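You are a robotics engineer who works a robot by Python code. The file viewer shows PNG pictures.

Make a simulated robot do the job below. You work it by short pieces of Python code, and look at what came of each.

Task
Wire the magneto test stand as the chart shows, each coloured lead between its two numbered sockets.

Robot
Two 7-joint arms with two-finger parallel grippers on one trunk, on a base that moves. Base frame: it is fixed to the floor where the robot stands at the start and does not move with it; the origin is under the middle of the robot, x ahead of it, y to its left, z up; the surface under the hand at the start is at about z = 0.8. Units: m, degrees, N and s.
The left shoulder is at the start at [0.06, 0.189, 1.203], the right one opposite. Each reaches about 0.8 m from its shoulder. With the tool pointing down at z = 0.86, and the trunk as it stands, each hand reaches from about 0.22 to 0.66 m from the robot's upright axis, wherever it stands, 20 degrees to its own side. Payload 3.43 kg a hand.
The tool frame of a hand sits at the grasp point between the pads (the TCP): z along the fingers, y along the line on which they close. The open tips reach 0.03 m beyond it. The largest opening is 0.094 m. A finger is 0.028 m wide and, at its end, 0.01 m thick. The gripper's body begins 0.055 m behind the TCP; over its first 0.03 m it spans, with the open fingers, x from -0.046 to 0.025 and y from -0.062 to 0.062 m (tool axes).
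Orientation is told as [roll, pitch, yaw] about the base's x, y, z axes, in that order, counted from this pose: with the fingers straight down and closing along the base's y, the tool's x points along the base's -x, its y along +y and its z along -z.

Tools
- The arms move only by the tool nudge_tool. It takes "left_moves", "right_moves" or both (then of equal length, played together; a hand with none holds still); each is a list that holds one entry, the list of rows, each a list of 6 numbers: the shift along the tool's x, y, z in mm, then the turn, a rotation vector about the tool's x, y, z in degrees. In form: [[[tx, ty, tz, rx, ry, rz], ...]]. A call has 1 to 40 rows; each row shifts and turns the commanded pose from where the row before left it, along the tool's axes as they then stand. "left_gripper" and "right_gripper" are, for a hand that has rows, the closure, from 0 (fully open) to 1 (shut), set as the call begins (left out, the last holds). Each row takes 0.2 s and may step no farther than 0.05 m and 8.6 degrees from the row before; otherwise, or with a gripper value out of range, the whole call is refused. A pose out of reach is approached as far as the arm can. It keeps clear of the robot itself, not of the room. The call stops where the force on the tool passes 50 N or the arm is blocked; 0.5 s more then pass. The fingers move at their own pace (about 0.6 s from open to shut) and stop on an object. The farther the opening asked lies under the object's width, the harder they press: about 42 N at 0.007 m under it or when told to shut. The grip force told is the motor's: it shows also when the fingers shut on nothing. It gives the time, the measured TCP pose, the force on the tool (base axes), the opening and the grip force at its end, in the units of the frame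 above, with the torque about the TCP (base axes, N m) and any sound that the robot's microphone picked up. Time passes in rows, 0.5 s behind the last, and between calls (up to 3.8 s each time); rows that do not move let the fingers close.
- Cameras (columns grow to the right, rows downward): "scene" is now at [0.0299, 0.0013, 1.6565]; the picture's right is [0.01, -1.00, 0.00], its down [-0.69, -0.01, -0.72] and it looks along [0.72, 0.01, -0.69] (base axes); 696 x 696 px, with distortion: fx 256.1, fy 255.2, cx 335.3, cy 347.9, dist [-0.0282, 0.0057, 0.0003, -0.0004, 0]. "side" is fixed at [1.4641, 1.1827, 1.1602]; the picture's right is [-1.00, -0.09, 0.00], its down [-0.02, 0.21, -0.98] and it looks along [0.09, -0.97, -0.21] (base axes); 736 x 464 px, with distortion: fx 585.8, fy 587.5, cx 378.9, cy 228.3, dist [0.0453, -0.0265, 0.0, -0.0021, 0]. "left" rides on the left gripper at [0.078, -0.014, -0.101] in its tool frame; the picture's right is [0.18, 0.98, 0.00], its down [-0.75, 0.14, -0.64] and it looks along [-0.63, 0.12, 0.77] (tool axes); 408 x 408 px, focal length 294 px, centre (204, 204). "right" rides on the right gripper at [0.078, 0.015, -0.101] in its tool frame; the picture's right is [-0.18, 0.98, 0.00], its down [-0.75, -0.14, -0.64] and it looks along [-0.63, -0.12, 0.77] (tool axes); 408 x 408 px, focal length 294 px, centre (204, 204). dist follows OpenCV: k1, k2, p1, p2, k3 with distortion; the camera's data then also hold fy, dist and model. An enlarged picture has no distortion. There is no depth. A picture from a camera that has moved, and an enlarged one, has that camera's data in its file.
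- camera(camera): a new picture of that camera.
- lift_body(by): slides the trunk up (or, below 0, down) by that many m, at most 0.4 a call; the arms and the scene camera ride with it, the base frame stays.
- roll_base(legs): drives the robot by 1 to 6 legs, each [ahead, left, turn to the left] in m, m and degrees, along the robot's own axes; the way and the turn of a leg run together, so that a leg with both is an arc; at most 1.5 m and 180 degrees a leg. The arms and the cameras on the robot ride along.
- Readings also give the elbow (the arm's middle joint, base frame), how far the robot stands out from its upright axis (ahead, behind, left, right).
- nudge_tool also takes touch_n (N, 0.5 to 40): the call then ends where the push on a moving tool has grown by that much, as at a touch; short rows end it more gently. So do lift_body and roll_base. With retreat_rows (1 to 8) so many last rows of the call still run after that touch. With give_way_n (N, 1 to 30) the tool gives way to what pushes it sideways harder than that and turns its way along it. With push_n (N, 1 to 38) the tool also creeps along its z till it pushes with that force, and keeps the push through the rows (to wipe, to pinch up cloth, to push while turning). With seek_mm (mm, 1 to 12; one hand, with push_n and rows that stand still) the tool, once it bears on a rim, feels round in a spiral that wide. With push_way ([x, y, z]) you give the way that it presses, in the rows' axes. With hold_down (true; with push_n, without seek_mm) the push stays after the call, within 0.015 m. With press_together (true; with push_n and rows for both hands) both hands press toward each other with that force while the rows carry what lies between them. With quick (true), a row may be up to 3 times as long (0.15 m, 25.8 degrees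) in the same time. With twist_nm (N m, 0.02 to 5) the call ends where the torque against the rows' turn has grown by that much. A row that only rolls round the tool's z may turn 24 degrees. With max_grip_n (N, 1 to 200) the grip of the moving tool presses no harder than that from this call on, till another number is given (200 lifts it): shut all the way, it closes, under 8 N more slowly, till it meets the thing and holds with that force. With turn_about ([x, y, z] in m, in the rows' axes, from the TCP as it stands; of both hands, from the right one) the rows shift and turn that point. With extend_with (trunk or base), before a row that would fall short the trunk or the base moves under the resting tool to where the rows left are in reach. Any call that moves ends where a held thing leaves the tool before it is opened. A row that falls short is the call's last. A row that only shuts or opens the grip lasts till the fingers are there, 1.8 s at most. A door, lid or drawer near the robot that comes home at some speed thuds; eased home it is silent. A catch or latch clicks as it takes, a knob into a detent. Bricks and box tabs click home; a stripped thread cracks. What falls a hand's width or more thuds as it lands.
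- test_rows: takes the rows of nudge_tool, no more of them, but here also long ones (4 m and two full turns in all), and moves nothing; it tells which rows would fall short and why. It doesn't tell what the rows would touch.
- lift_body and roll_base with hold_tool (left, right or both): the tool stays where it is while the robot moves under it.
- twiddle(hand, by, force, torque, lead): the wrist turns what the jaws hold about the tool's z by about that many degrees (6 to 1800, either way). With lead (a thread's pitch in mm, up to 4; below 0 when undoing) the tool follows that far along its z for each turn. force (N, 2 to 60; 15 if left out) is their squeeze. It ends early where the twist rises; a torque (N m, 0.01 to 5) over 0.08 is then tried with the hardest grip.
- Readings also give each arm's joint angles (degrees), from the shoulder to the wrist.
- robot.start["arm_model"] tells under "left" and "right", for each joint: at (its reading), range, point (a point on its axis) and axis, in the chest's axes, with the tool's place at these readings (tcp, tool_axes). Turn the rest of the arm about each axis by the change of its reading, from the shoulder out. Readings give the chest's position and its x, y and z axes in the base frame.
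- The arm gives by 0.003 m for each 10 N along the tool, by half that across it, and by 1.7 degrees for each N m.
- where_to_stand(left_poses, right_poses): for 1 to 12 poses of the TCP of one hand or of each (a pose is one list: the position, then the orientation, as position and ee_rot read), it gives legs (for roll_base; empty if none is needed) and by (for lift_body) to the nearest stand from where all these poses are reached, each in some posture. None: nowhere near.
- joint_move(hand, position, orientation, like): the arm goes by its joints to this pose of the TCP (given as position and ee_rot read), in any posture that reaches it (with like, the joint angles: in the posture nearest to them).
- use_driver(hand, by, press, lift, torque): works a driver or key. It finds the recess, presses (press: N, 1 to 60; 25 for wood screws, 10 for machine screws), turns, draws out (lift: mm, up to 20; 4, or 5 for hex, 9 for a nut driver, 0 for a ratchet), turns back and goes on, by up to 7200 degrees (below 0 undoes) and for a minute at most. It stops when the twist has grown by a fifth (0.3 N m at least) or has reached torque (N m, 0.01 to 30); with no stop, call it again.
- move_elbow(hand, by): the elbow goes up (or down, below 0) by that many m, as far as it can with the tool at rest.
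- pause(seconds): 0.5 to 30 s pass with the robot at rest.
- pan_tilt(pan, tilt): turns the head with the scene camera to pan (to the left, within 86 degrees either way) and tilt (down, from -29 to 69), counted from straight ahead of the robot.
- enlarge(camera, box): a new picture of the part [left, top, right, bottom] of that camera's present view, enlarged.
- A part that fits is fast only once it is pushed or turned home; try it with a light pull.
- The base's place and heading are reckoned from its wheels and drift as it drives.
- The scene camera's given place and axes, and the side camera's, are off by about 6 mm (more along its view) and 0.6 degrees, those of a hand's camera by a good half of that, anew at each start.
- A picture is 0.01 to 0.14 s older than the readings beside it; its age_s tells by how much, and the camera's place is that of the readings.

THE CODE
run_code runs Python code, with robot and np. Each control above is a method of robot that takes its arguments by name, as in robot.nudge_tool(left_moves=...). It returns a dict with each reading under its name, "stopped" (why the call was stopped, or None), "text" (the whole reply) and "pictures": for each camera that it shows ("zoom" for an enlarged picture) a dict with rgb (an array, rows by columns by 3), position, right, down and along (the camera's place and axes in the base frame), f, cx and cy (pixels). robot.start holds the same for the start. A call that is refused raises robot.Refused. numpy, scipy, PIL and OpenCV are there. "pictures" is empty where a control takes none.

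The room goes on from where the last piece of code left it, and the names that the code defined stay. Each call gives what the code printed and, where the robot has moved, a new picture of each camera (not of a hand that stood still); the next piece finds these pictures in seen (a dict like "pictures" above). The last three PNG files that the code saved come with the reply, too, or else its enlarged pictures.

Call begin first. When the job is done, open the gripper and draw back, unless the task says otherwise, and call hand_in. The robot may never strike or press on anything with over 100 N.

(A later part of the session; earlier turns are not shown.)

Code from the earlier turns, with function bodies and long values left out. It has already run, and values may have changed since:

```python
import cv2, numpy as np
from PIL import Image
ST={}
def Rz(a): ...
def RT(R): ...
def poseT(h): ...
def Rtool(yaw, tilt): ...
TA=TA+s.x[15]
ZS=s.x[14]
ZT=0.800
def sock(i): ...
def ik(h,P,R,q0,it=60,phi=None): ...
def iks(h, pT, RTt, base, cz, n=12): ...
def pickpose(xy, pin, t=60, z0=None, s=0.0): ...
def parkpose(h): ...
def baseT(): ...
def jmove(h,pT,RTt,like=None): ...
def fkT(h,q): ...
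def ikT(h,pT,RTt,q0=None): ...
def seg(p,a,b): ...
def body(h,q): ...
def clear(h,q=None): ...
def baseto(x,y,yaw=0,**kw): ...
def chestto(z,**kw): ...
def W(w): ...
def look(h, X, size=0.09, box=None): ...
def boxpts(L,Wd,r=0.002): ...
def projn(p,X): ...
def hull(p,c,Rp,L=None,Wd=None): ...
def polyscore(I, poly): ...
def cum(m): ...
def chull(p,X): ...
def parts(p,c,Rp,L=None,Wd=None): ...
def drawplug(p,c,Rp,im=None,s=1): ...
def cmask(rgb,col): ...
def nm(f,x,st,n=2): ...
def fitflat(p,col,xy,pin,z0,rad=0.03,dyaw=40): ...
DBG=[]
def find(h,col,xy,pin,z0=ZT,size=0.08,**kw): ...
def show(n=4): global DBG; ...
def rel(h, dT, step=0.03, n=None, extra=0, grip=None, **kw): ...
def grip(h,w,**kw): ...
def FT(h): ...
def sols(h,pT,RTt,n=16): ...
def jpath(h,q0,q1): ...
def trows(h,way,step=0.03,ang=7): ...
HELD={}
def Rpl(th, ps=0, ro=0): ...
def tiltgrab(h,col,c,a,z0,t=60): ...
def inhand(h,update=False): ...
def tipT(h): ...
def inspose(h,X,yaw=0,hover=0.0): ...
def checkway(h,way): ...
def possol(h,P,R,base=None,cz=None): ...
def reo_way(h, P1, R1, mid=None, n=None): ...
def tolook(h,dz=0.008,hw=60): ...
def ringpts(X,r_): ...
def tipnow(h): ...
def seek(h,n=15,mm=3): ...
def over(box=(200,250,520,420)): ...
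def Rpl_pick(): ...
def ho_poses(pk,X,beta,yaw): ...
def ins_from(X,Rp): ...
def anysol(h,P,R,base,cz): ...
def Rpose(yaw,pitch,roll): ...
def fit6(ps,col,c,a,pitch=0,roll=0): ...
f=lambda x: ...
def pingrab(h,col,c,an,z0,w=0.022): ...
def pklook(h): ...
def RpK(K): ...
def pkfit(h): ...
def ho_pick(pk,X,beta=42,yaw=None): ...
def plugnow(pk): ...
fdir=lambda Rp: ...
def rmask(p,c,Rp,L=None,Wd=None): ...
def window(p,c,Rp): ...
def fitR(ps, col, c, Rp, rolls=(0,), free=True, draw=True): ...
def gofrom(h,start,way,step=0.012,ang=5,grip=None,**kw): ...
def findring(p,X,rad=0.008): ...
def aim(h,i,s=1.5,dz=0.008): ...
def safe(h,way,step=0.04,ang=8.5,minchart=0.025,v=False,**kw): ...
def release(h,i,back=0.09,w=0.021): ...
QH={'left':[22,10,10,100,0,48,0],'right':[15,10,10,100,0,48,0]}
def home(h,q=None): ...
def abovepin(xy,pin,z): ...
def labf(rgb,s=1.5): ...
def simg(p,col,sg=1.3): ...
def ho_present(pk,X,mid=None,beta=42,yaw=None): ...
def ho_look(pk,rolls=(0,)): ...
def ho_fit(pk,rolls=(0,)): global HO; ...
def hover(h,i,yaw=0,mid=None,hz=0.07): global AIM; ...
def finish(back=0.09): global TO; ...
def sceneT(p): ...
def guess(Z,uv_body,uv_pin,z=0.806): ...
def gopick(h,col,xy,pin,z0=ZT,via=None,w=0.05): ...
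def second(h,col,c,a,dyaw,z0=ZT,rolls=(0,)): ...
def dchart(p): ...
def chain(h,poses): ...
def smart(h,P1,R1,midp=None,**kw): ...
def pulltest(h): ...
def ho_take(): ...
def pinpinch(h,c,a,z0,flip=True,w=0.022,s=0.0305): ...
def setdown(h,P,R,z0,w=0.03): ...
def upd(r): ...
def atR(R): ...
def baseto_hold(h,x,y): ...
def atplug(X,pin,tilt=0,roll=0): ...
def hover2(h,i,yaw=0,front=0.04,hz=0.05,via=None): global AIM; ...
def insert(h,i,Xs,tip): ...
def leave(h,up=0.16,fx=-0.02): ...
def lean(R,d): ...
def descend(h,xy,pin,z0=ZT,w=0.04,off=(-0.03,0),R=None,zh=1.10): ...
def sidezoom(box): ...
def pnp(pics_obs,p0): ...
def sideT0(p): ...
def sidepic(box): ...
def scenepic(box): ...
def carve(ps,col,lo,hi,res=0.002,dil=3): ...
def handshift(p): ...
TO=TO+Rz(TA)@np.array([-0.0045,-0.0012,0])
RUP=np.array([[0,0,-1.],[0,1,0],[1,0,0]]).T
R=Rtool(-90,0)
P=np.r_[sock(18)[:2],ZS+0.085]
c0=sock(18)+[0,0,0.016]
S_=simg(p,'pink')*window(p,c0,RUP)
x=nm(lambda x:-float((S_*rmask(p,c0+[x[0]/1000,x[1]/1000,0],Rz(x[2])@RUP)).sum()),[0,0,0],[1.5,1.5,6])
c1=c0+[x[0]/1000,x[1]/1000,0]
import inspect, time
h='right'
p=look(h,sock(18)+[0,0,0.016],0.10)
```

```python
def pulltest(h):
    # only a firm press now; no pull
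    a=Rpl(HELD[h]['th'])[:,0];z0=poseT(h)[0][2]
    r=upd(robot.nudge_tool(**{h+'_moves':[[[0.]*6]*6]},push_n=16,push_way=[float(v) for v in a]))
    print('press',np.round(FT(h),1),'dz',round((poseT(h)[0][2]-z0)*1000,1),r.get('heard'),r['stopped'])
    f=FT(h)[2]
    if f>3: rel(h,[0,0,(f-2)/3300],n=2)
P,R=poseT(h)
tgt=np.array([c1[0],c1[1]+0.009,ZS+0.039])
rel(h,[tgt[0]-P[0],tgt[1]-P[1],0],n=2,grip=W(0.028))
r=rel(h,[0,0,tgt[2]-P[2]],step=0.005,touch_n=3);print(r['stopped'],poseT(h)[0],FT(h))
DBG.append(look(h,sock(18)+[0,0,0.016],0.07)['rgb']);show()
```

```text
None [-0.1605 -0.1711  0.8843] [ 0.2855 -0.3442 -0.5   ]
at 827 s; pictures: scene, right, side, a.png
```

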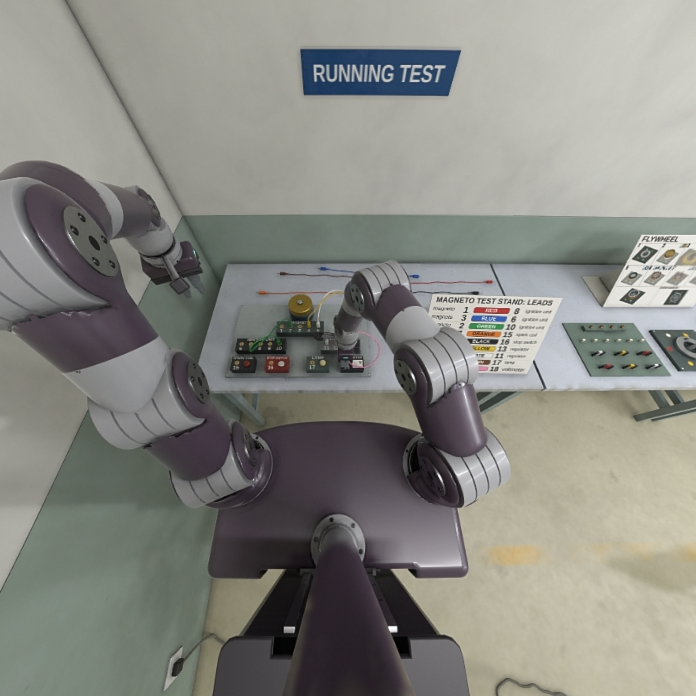

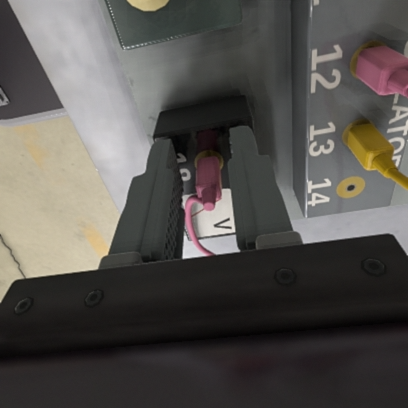

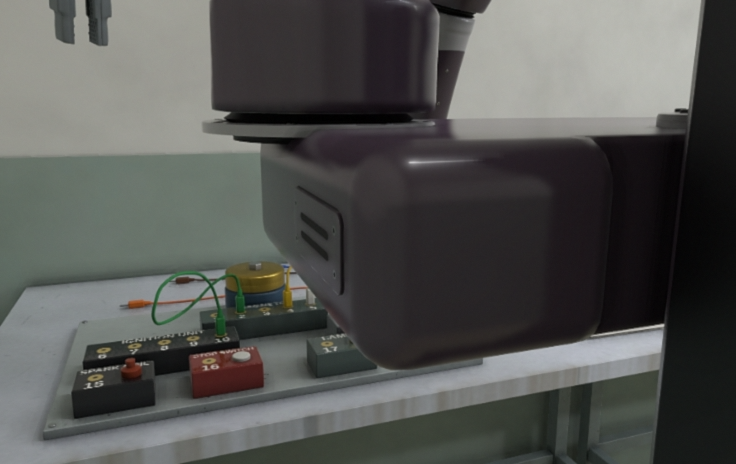

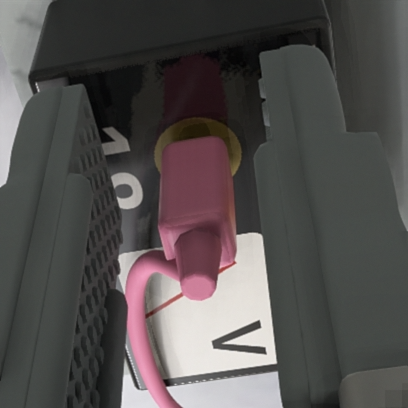

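```python
r=grip(h,None);print('width',r[h+'_width'],FT(h))
z0=poseT(h)[0][2]
r=upd(robot.nudge_tool(right_moves=[[[0.]*6]*10],push_n=16))
print(r['text'][:900]);print('dz',(poseT(h)[0][2]-z0)*1000,FT(h))
DBG.append(look(h,sock(18)+[0,0,0.016],0.07)['rgb']);show()
```

```text
width 0.0107 [-0.3442 -0.2855  0.6   ]
time_s: 830.2
left_position: [1.8331, 0.5123, 1.2449]
left_ee_rot: [0.1, -12.0, -43.9]
left_ft_force: [-0.1, -0.8, -0.2]
left_mean force: [0.06, -0.03, 0.13]
left_ft_torque: [-0.02, 0.0, 0.04]
left_width: 0.0206
left_gripper_force: 0.0
left_joint angles: [21.8, 20.6, -12.6, 112.5, -0.1, 47.4, 0.1]
left_elbow: [1.6221, 0.7161, 1.5571]
right_position: [1.4962, 0.3624, 0.8826]
right_ee_rot: [-0.1, 0.0, -156.3]
right_ft_force: [-1.6, 1.5, 15.2]
right_mean force: [-1.32, 1.17, 14.18]
right_ft_torque: [0.02, 0.11, -0.05]
right_width: 0.0108
right_gripper_force: 42.5
right_joint angles: [-23.1, 55.4, 25.3, 81.1, -0.2, 18.3, 113.8]
right_elbow: [1.4125, 0.4393, 1.3359]
right joints allow a turn about the tool's z of: [60.0, -280.0]
trunk travel left (down, up): [-0.824, 0.166]
robot x, y, heading: [1.3428, 0.77, -65.9]
stands out: [0.489, 0.25, 0.39, 0.274]
chest position: [1.3446, 0.7728, 1.252
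dz -2.0000000000000018 [-2.0174 -0.8602 15.2   ]
at 831 s; pictures: scene, right, side, a.png
```

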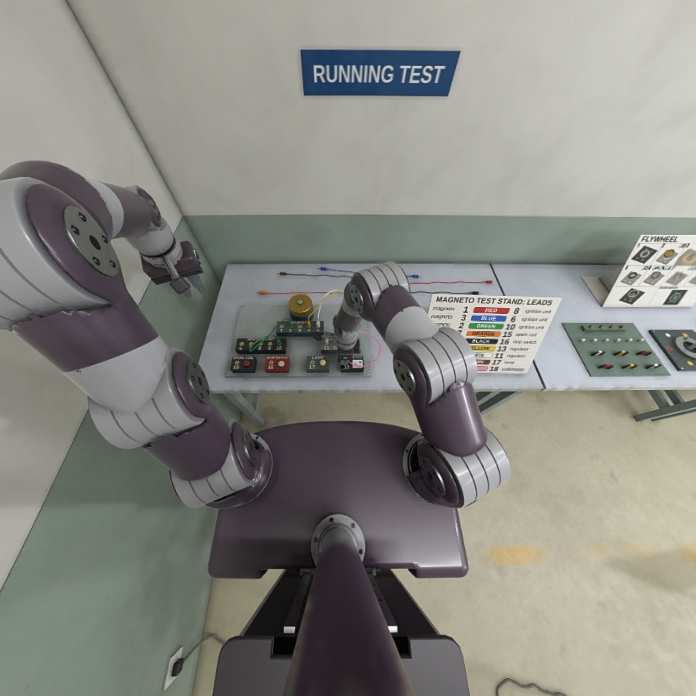

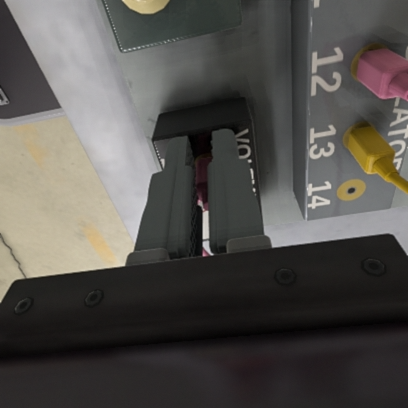

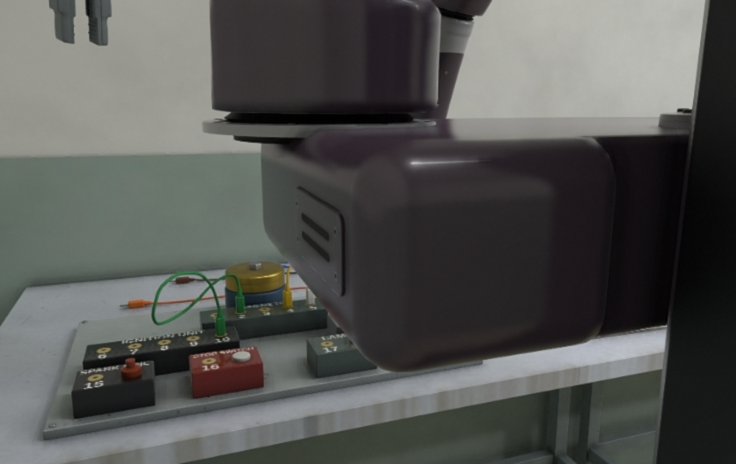

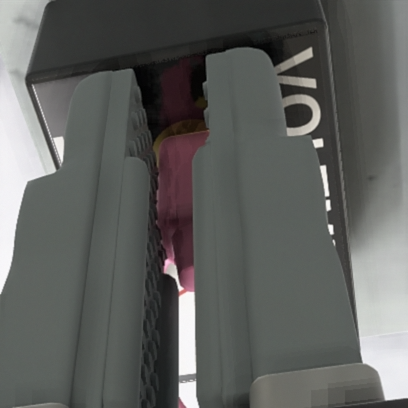

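```python
print(poseT(h)[0],FT(h))
r=upd(robot.nudge_tool(right_moves=[[[0.]*6]*10],push_n=22))
print('dz',(poseT(h)[0][2]-z0)*1000,FT(h),r.get('heard'))
r=rel(h,[0,0,0],n=3);print(FT(h))
f=FT(h)[2]
if f>3: rel(h,[0,0,(f-2)/3300],n=2)
print(FT(h),(poseT(h)[0][2]-z0)*1000)
grip(h,0.028)
DBG.append(look(h,sock(18)+[0,0,0.016],0.07)['rgb'])
r=rel(h,[0,0,0.045],step=0.01,touch_n=3);print(r['stopped'])
DBG.append(look(h,sock(18)+[0,0,0.016],0.07)['rgb']);show()
```

```text
[-0.1608 -0.171   0.8826] [-2.6729 -2.1013 15.    ]
dz -2.100000000000102 [-2.4312 -1.5521 22.7   ] None
[-2.8009 -0.4061 23.2   ]
[-1.2704  0.3406  7.1   ] -2.0000000000000018
None
at 839 s; pictures: scene, right, side, a.png
```

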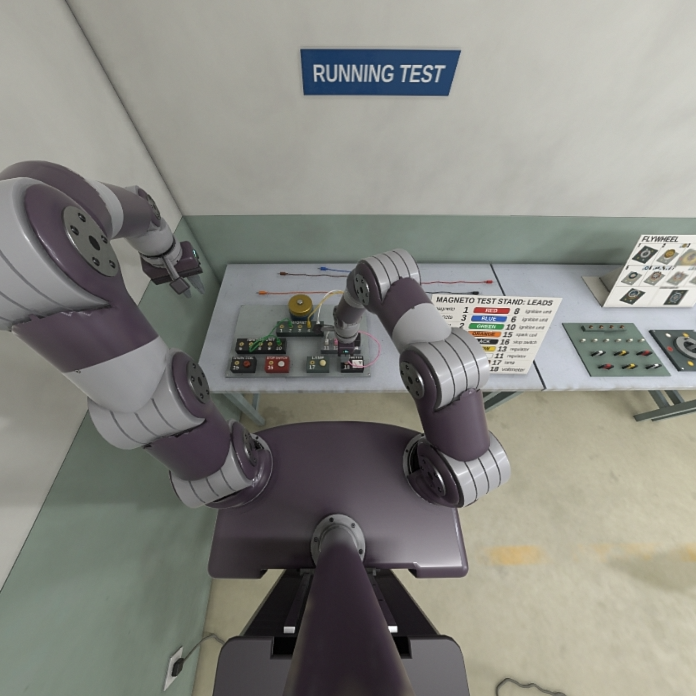

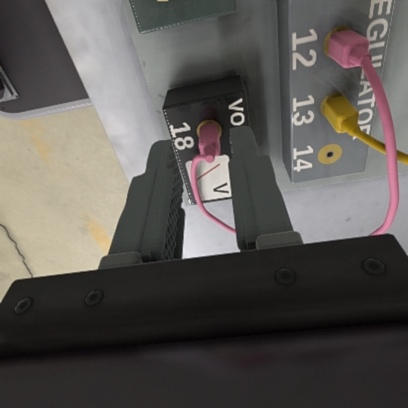

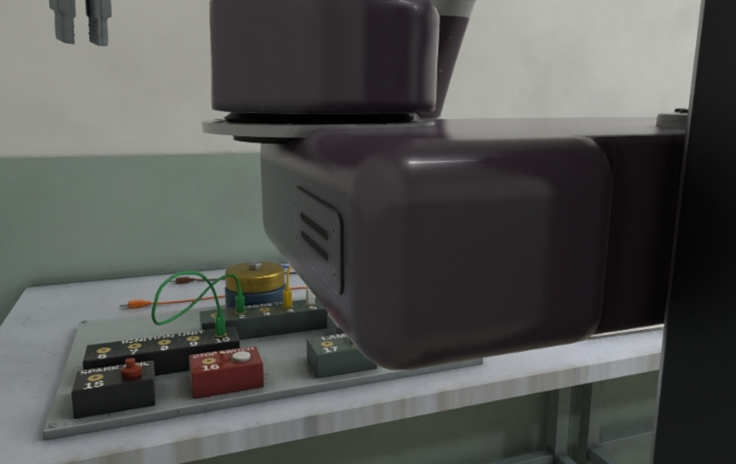

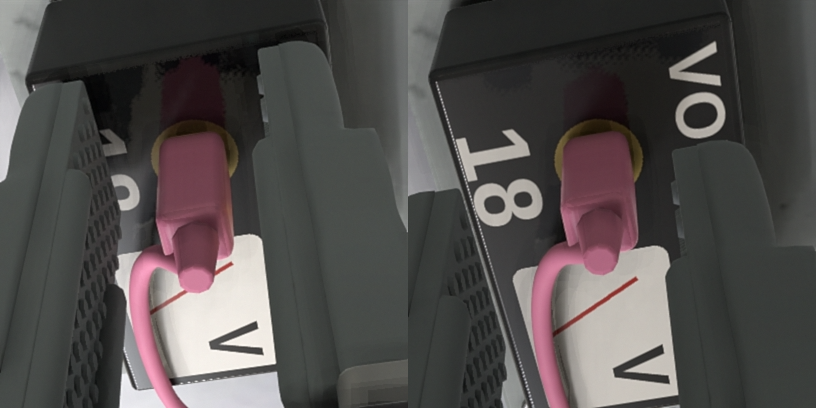

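```python
r=rel(h,[-0.01,0,0.16],step=0.01,touch_n=3);print(r['stopped'])
print(QH)
home(h)
baseto(-0.55,-0.25);chestto(1.40)
Image.fromarray(sidezoom((325,275,447,352))).save('b.png')
Image.fromarray(over((200,230,520,400))['rgb']).save('c.png')
```

```text
None
{'left': [22, 10, 10, 100, 0, 48, 0], 'right': [15, 10, 10, 100, 0, 48, 0]}
home right [15.  9. 12. 99.  0. 48. -0.] [-0.1413 -0.4377  1.2405]
at 852 s; pictures: scene, right, left, side, b.png, c.png
```

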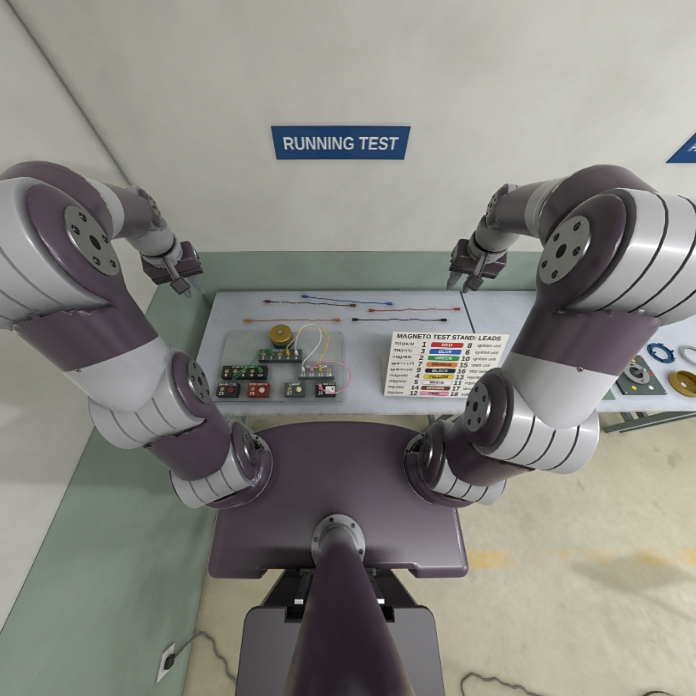

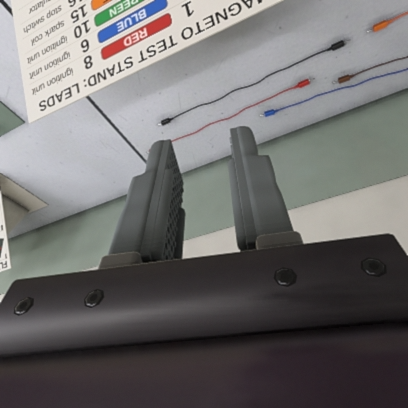

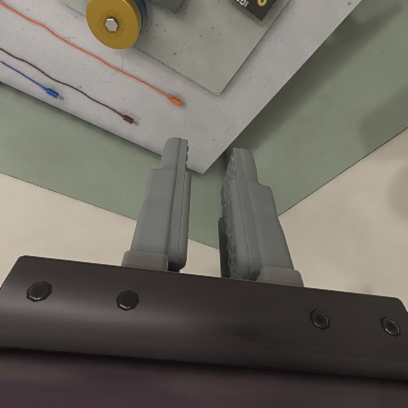

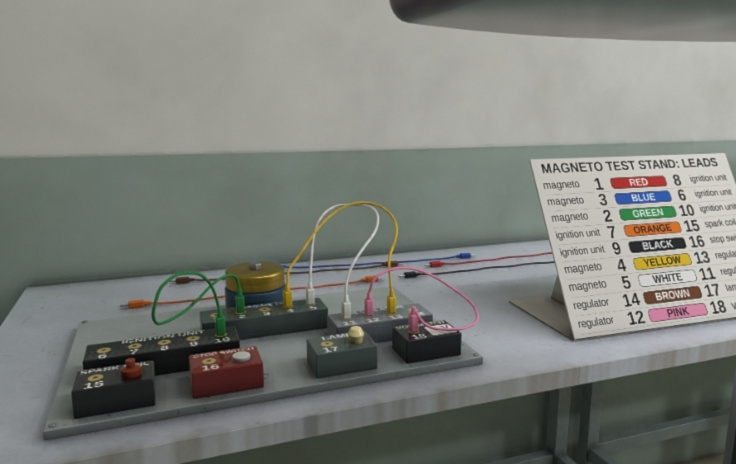

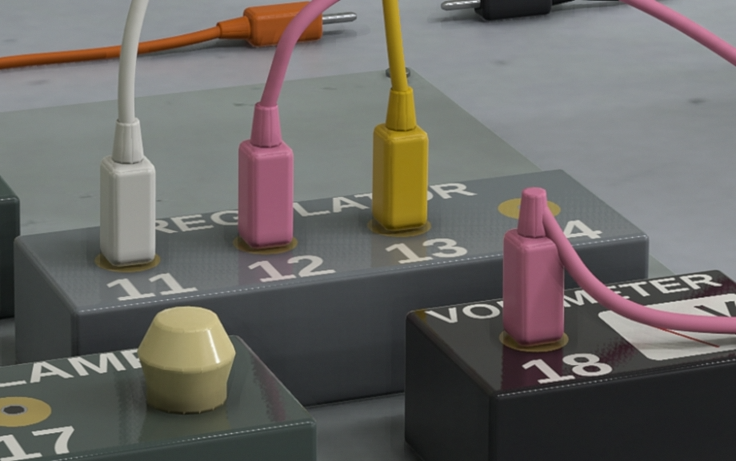

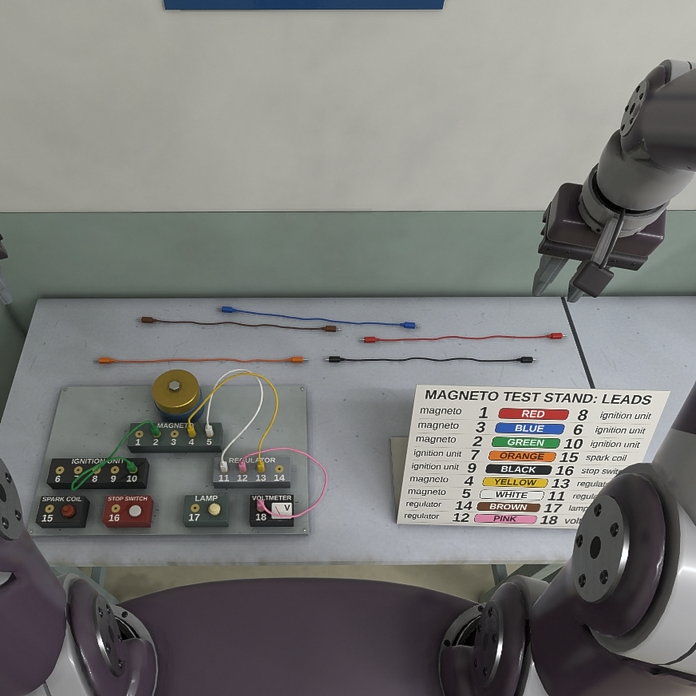

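```python
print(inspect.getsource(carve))
ps=sidepic((110,235,290,348));pc=scenepic((215,335,305,405))
Image.fromarray(ps['rgb']).save('b.png');Image.fromarray(pc['rgb']).save('c.png')
V=carve([ps,pc],'green',[-0.2,0.0,0.84],[0.08,0.26,1.02])
print(type(V),np.shape(V))
V=np.array(V)
for y in np.arange(0.02,0.22,0.01):
    s=V[np.abs(V[:,1]-y)<0.002]
    if len(s):
        from scipy.cluster.hierarchy import fclusterdata
        lb=fclusterdata(s,0.005,'distance') if len(s)>1 else np.array([1])
        print(round(y,3),[(np.round(s[lb==k].mean(0)[[0,2]],3).tolist(),int((lb==k).sum())) for k in set(lb)])
```

```text
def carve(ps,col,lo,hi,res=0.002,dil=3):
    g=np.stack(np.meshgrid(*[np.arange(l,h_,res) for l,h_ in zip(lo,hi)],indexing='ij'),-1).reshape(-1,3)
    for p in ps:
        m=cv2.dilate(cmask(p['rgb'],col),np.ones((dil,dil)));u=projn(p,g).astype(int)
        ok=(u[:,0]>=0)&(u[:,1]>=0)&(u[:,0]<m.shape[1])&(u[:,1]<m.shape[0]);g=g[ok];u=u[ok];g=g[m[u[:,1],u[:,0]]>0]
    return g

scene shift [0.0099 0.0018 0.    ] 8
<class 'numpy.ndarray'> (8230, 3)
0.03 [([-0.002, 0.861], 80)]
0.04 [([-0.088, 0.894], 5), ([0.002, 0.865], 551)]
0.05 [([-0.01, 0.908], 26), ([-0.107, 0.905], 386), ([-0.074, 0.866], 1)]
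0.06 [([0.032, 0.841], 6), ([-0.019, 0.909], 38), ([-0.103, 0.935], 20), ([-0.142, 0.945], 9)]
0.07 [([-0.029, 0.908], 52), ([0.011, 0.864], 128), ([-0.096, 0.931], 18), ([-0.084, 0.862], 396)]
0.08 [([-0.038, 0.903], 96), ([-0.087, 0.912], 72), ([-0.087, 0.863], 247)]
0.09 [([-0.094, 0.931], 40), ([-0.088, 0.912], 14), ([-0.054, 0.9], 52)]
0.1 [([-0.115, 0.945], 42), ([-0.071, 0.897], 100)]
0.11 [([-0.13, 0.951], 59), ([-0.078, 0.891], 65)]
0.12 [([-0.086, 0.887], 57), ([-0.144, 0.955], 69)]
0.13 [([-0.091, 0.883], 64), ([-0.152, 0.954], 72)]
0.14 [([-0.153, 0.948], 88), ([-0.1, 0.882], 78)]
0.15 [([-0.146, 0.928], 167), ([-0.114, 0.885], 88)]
at 852 s; pictures: b.png, c.png
```

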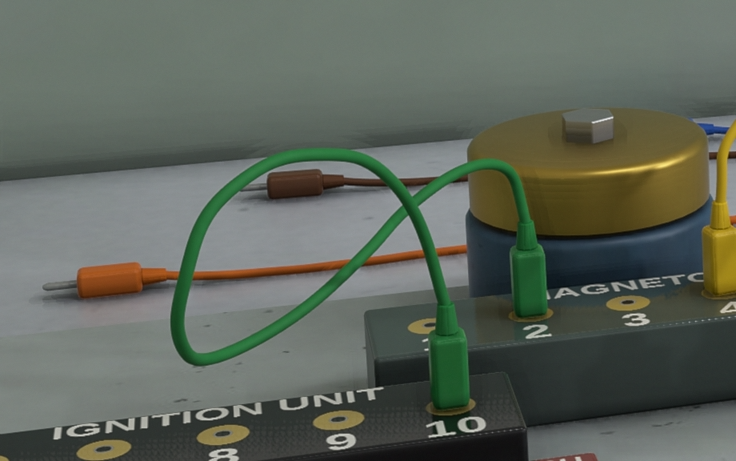

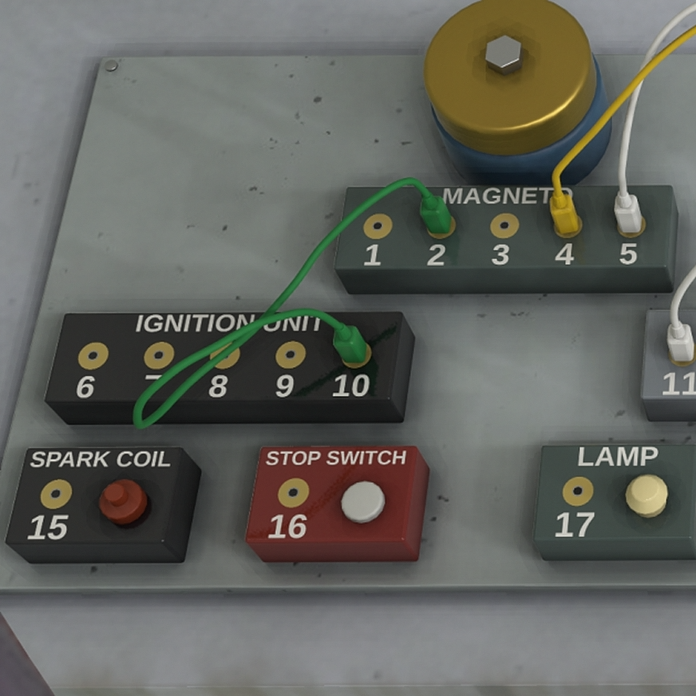

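```python
baseto(-0.40,-0.44);chestto(1.22);baseto(-0.30,-0.44);print(baseT())
h='left'
descend(h,(0.268,-0.425),90)
c,a,q=find(h,'red',(0.268,-0.425),90);show()
print(clear('left'),clear('right'))
```

```text
[-0.3004 -0.4401  0.245 ]
left q [-17.  79.  -3.  62.  -0.  42. 106.] err 0.0029 chart 0.16
find red [ 0.2736 -0.4166  0.806 ] 91.4 q 0.9
{'chart': np.float64(0.163), 'armlow': np.float64(1.033)} {'chart': np.float64(0.225), 'armlow': np.float64(1.313)}
at 866 s; pictures: scene, right, left, side, a.png
```

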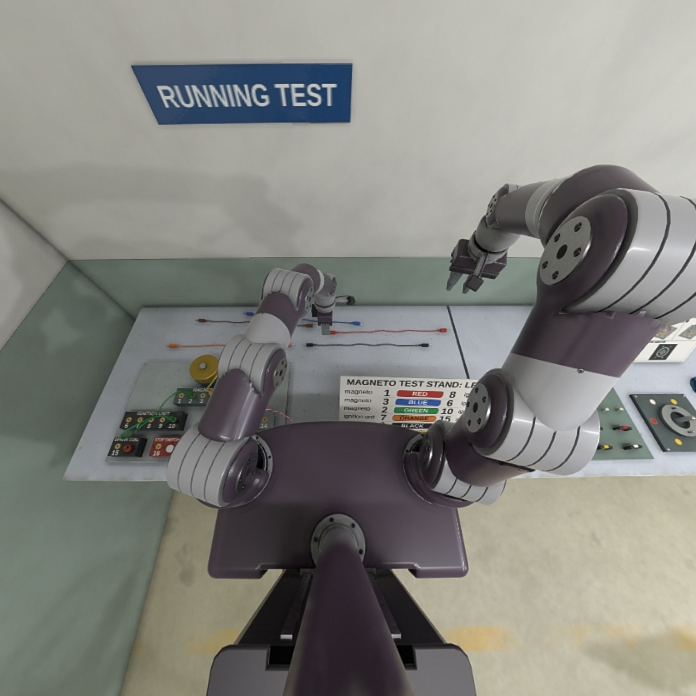

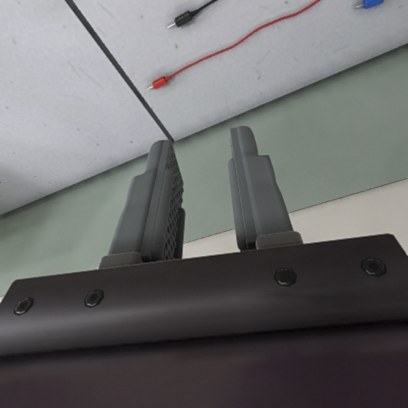

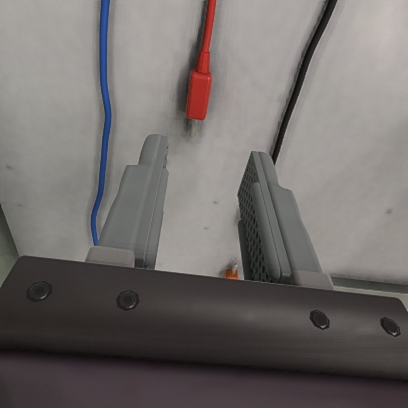

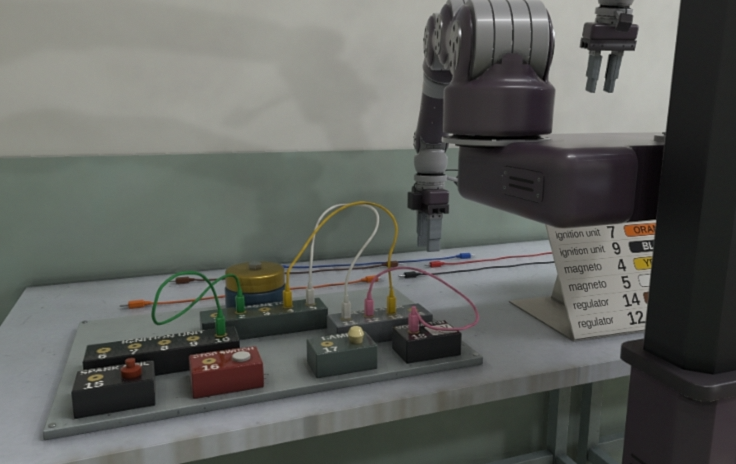

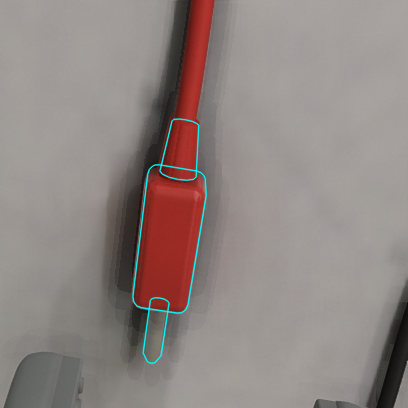

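```python
pingrab(h,'red',c,[a,0,0],ZT,w=0.018)
assert 0.001<ST['left_width']<0.006
rel(h,[0,0.01,0.02])
DBG.append(robot.camera(camera=h)['pictures'][h]['rgb'])
safe(h,chain(h,[atplug([0.268,-0.30,0.83],90),atplug([0.268,-0.20,0.83],90)]),v=True)
DBG.append(robot.camera(camera=h)['pictures'][h]['rgb']);show()
print(baseT(),FT(h))
```

```text
touch True dz -0.0007 [-0.4138 -0.6919  0.1   ]
width 0.002 42.2 [ 0.4502 -0.963  -0.9   ]
left q [ 8. 78.  0. 62. -0. 39. 82.] err 0.0031 chart 0.161
[-0.3006 -0.4402  0.245 ] [0.3845 0.3771 0.    ]
at 874 s; pictures: scene, left, side, a.png
```

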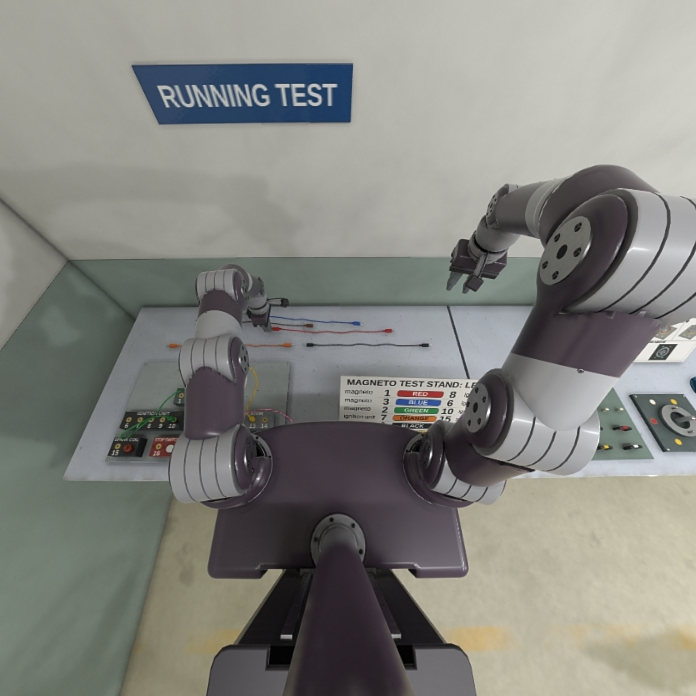

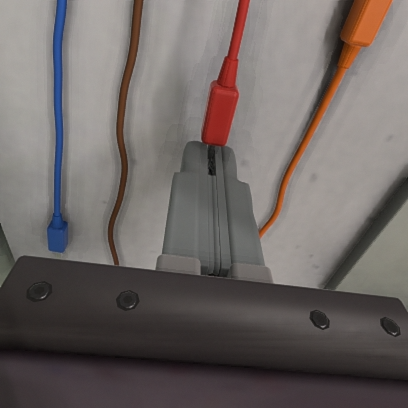

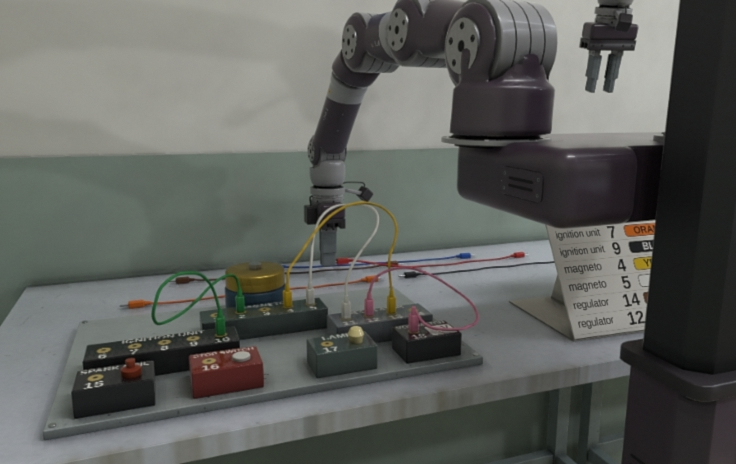

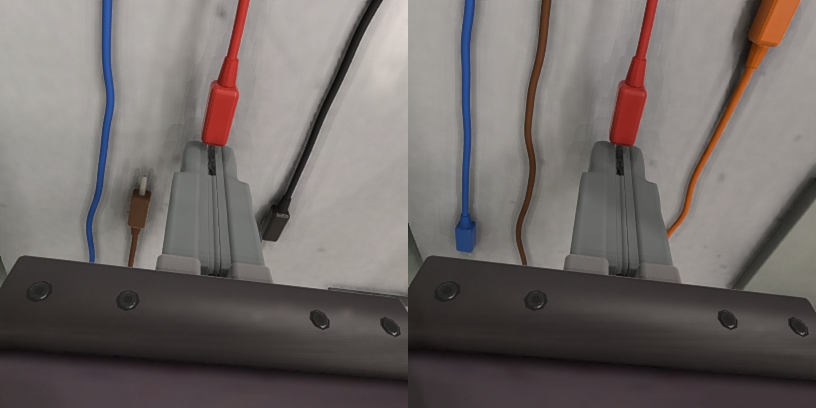

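```python
baseto(-0.30,-0.05);print(baseT(),plugnow(h)[0])
P,R=atplug([0.266,0.205,0.83],90);safe(h,[(P,R)])
setdown(h,P,R,ZT,w=0.025)
c,a,q=find(h,'red',(0.266,0.205),90);redL=(c,a)
safe(h,chain(h,[(poseT(h)[0]+[-0.04,0,0.22],lean(poseT(h)[1],12))]))
home(h)
h='right'
Z=over((230,270,470,400));Image.fromarray(Z['rgb']).save('b.png');show()
```

```text
[-0.3023 -0.0573  0.345 ] [0.2705 0.1764 0.8333]
down True [0.2668 0.2355 0.8307]
find red [0.267  0.2046 0.806 ] 89.9 q 0.89
home left [ 22.  14.   1. 106.   0.  47.  -0.] [0.1361 0.2851 1.2103]
at 887 s; pictures: scene, right, left, side, b.png, a.png
```

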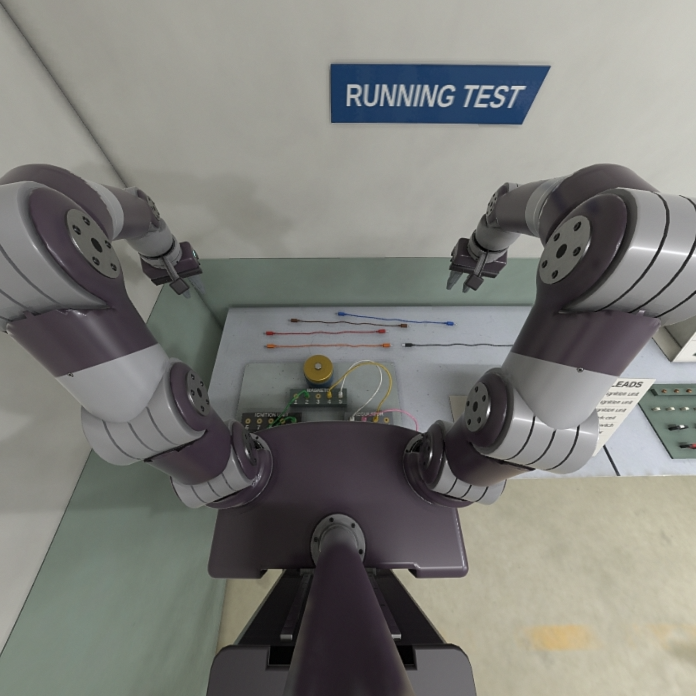

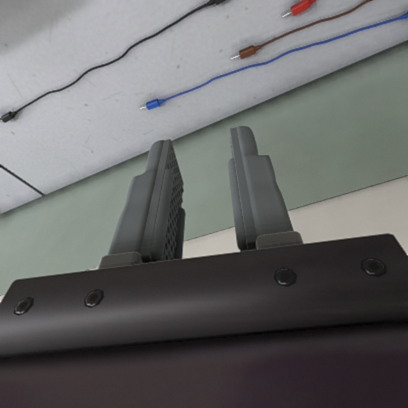

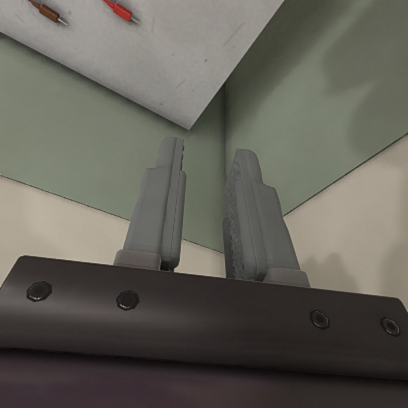

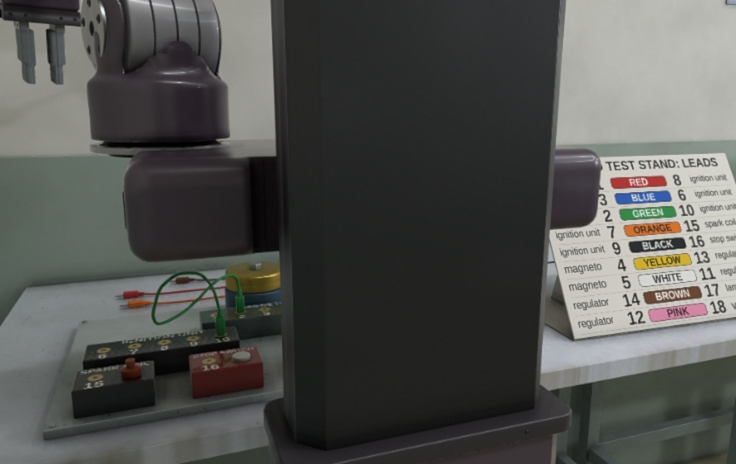

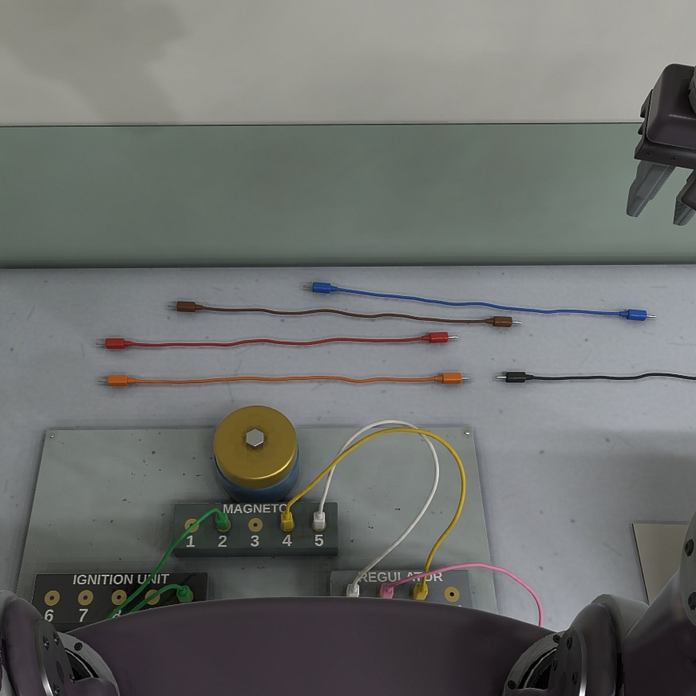

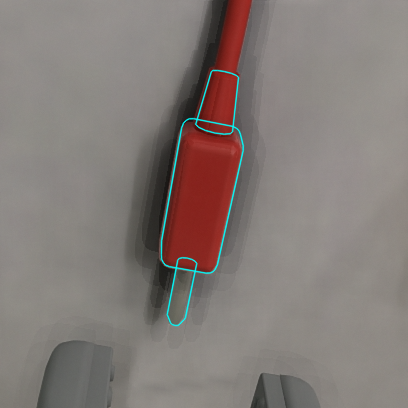

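```python
xy,pin=guess(Z,(438,337),(456,337));print(xy,pin)
h='right'
descend(h,xy,-90)
c,a,q=find(h,'red',xy,-90)
assert q>0.85
pingrab(h,'red',c,[a,0,0],ZT,w=0.018)
assert 0.001<ST[h+'_width']<0.006
rel(h,[0,0.005,0.03])
DBG.append(robot.camera(camera=h)['pictures'][h]['rgb']);show()
```

```text
[ 0.2746 -0.2419] -89.79940686895281
right q [ 3. 69. 13. 56.  0. 41. 87.] err 0.0015 chart 0.209
find red [ 0.2778 -0.2376  0.806 ] -87.6 q 0.91
touch True dz 0.0001 [-0.2124 -0.2343  0.8   ]
width 0.002 42.1 [-0.011   0.2233  0.9   ]
at 897 s; pictures: scene, right, side, a.png
```

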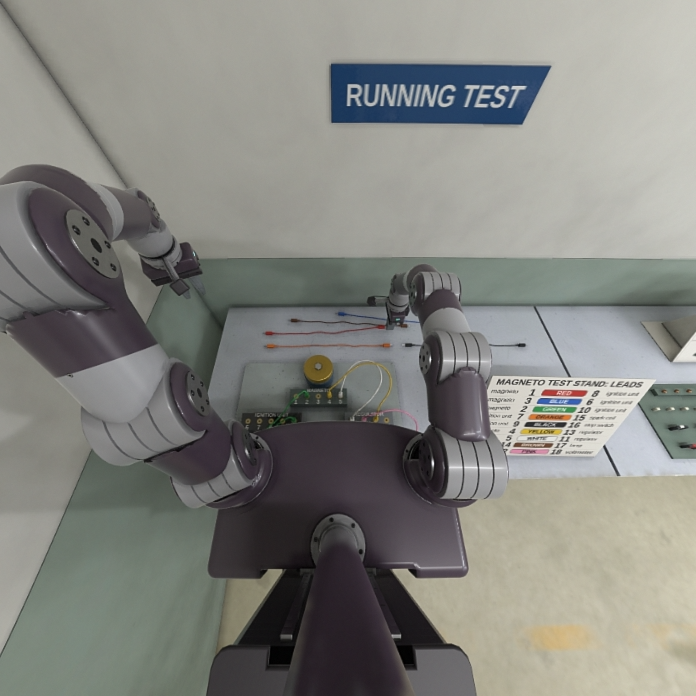

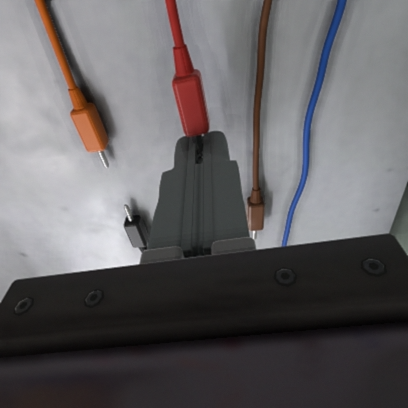

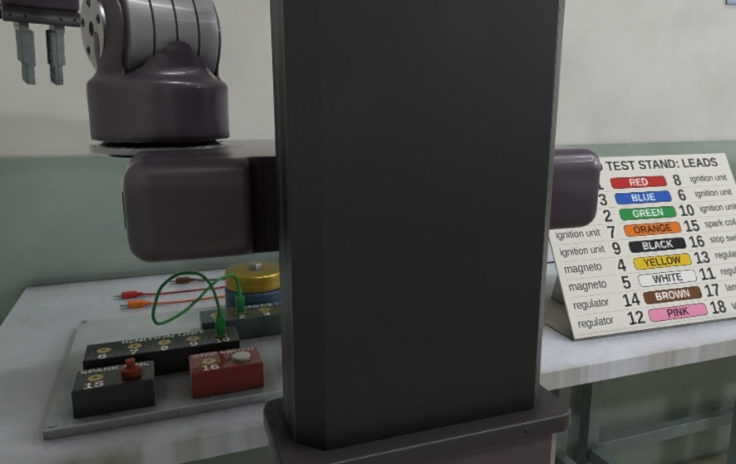

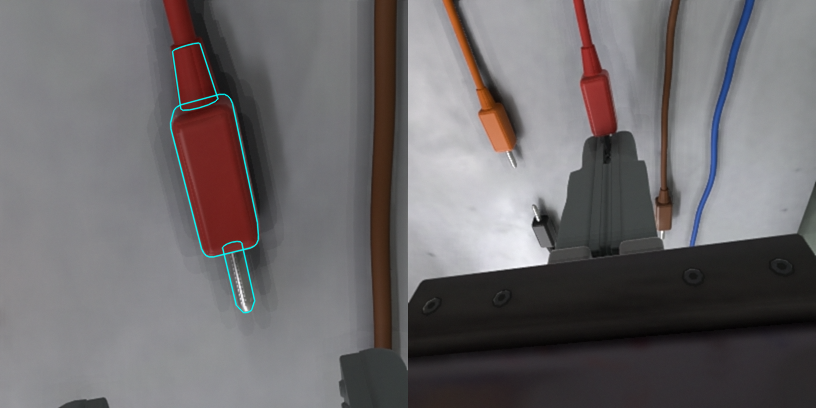

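```python
b=baseT();X=np.array([b[0]+0.515,b[1]+0.02,1.025])
P1,R1=ho_pick('right',X)
safe(h,chain(h,[atplug([0.262,-0.185,0.89],-92,8),atplug([0.24,-0.11,0.965],-98,25),(P1,R1)]),v=True)
HO_=ho_look('right');show()
```

```text
right q [-5. 31. 35. 84. 75. 41. 46.] err 0.0023 chart 0.217
left q [  4.  22.  38. 101.  95.  50. -92.] err 0.0031 chart 0.467
fitR [ 0.5  0.6  2.4 -3.8 -1.2 -0.6 -0.9  0.7] q 0.93
at 905 s; pictures: scene, right, left, side, a.png
```

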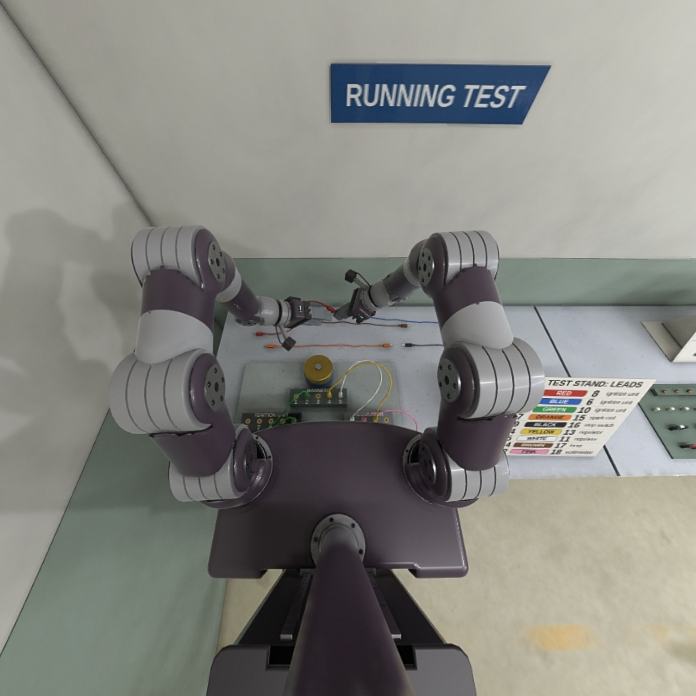

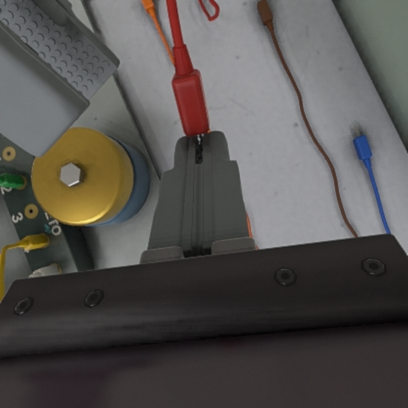

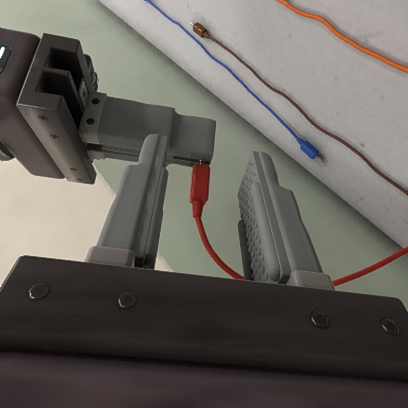

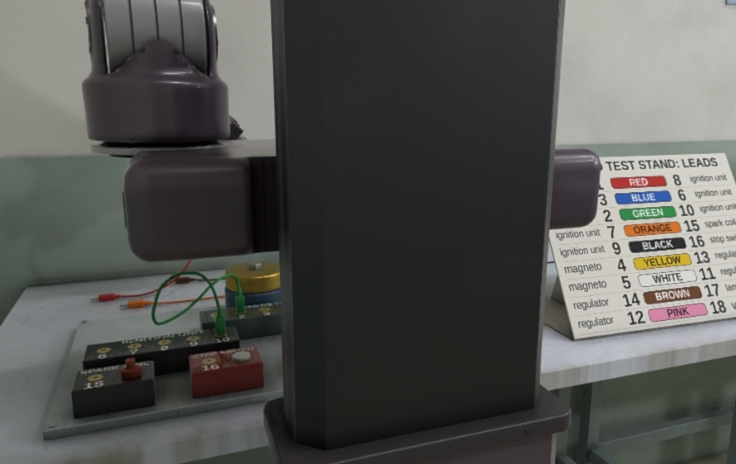

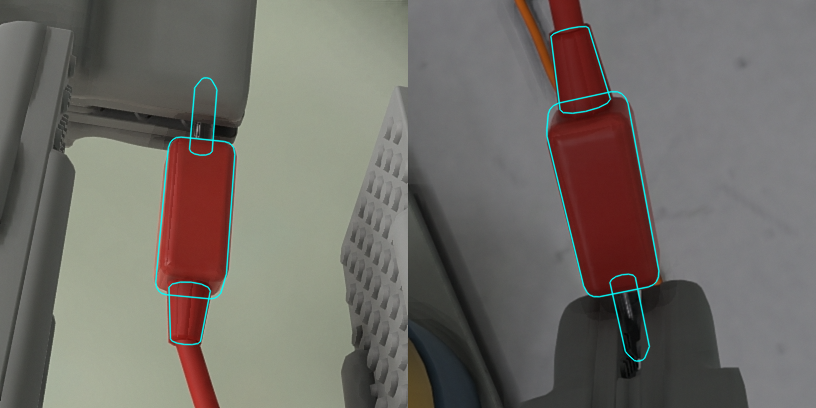

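```python
ho_take();rel('right',[0,0.02,0.06]);home('right')
h='left'
P1,R1=inspose(h,[0.235,0.06,ZS],0,0.12);smart(h,P1,R1,v=True)
show();print(HELD[h],tipnow(h))
```

```text
between fingers (along, across, turn) [-0.1  0.1  0.1] q 0.83
width 0.0107 [-1.3546  1.1424 -0.5   ]
home right [15.  4. 22. 94.  1. 49. -0.] [ 0.155  -0.3523  1.2084]
left q [-11.  19.  44.  91.  58.  -6. -49.] err 0.003 chart 0.463
{'col': 'red', 'c': array([-0.0056, -0.0003,  0.0301]), 'th': 30, 'ps': 0.0} [0.234  0.0606 0.9629]
at 918 s; pictures: scene, right, left, side, a.png
```

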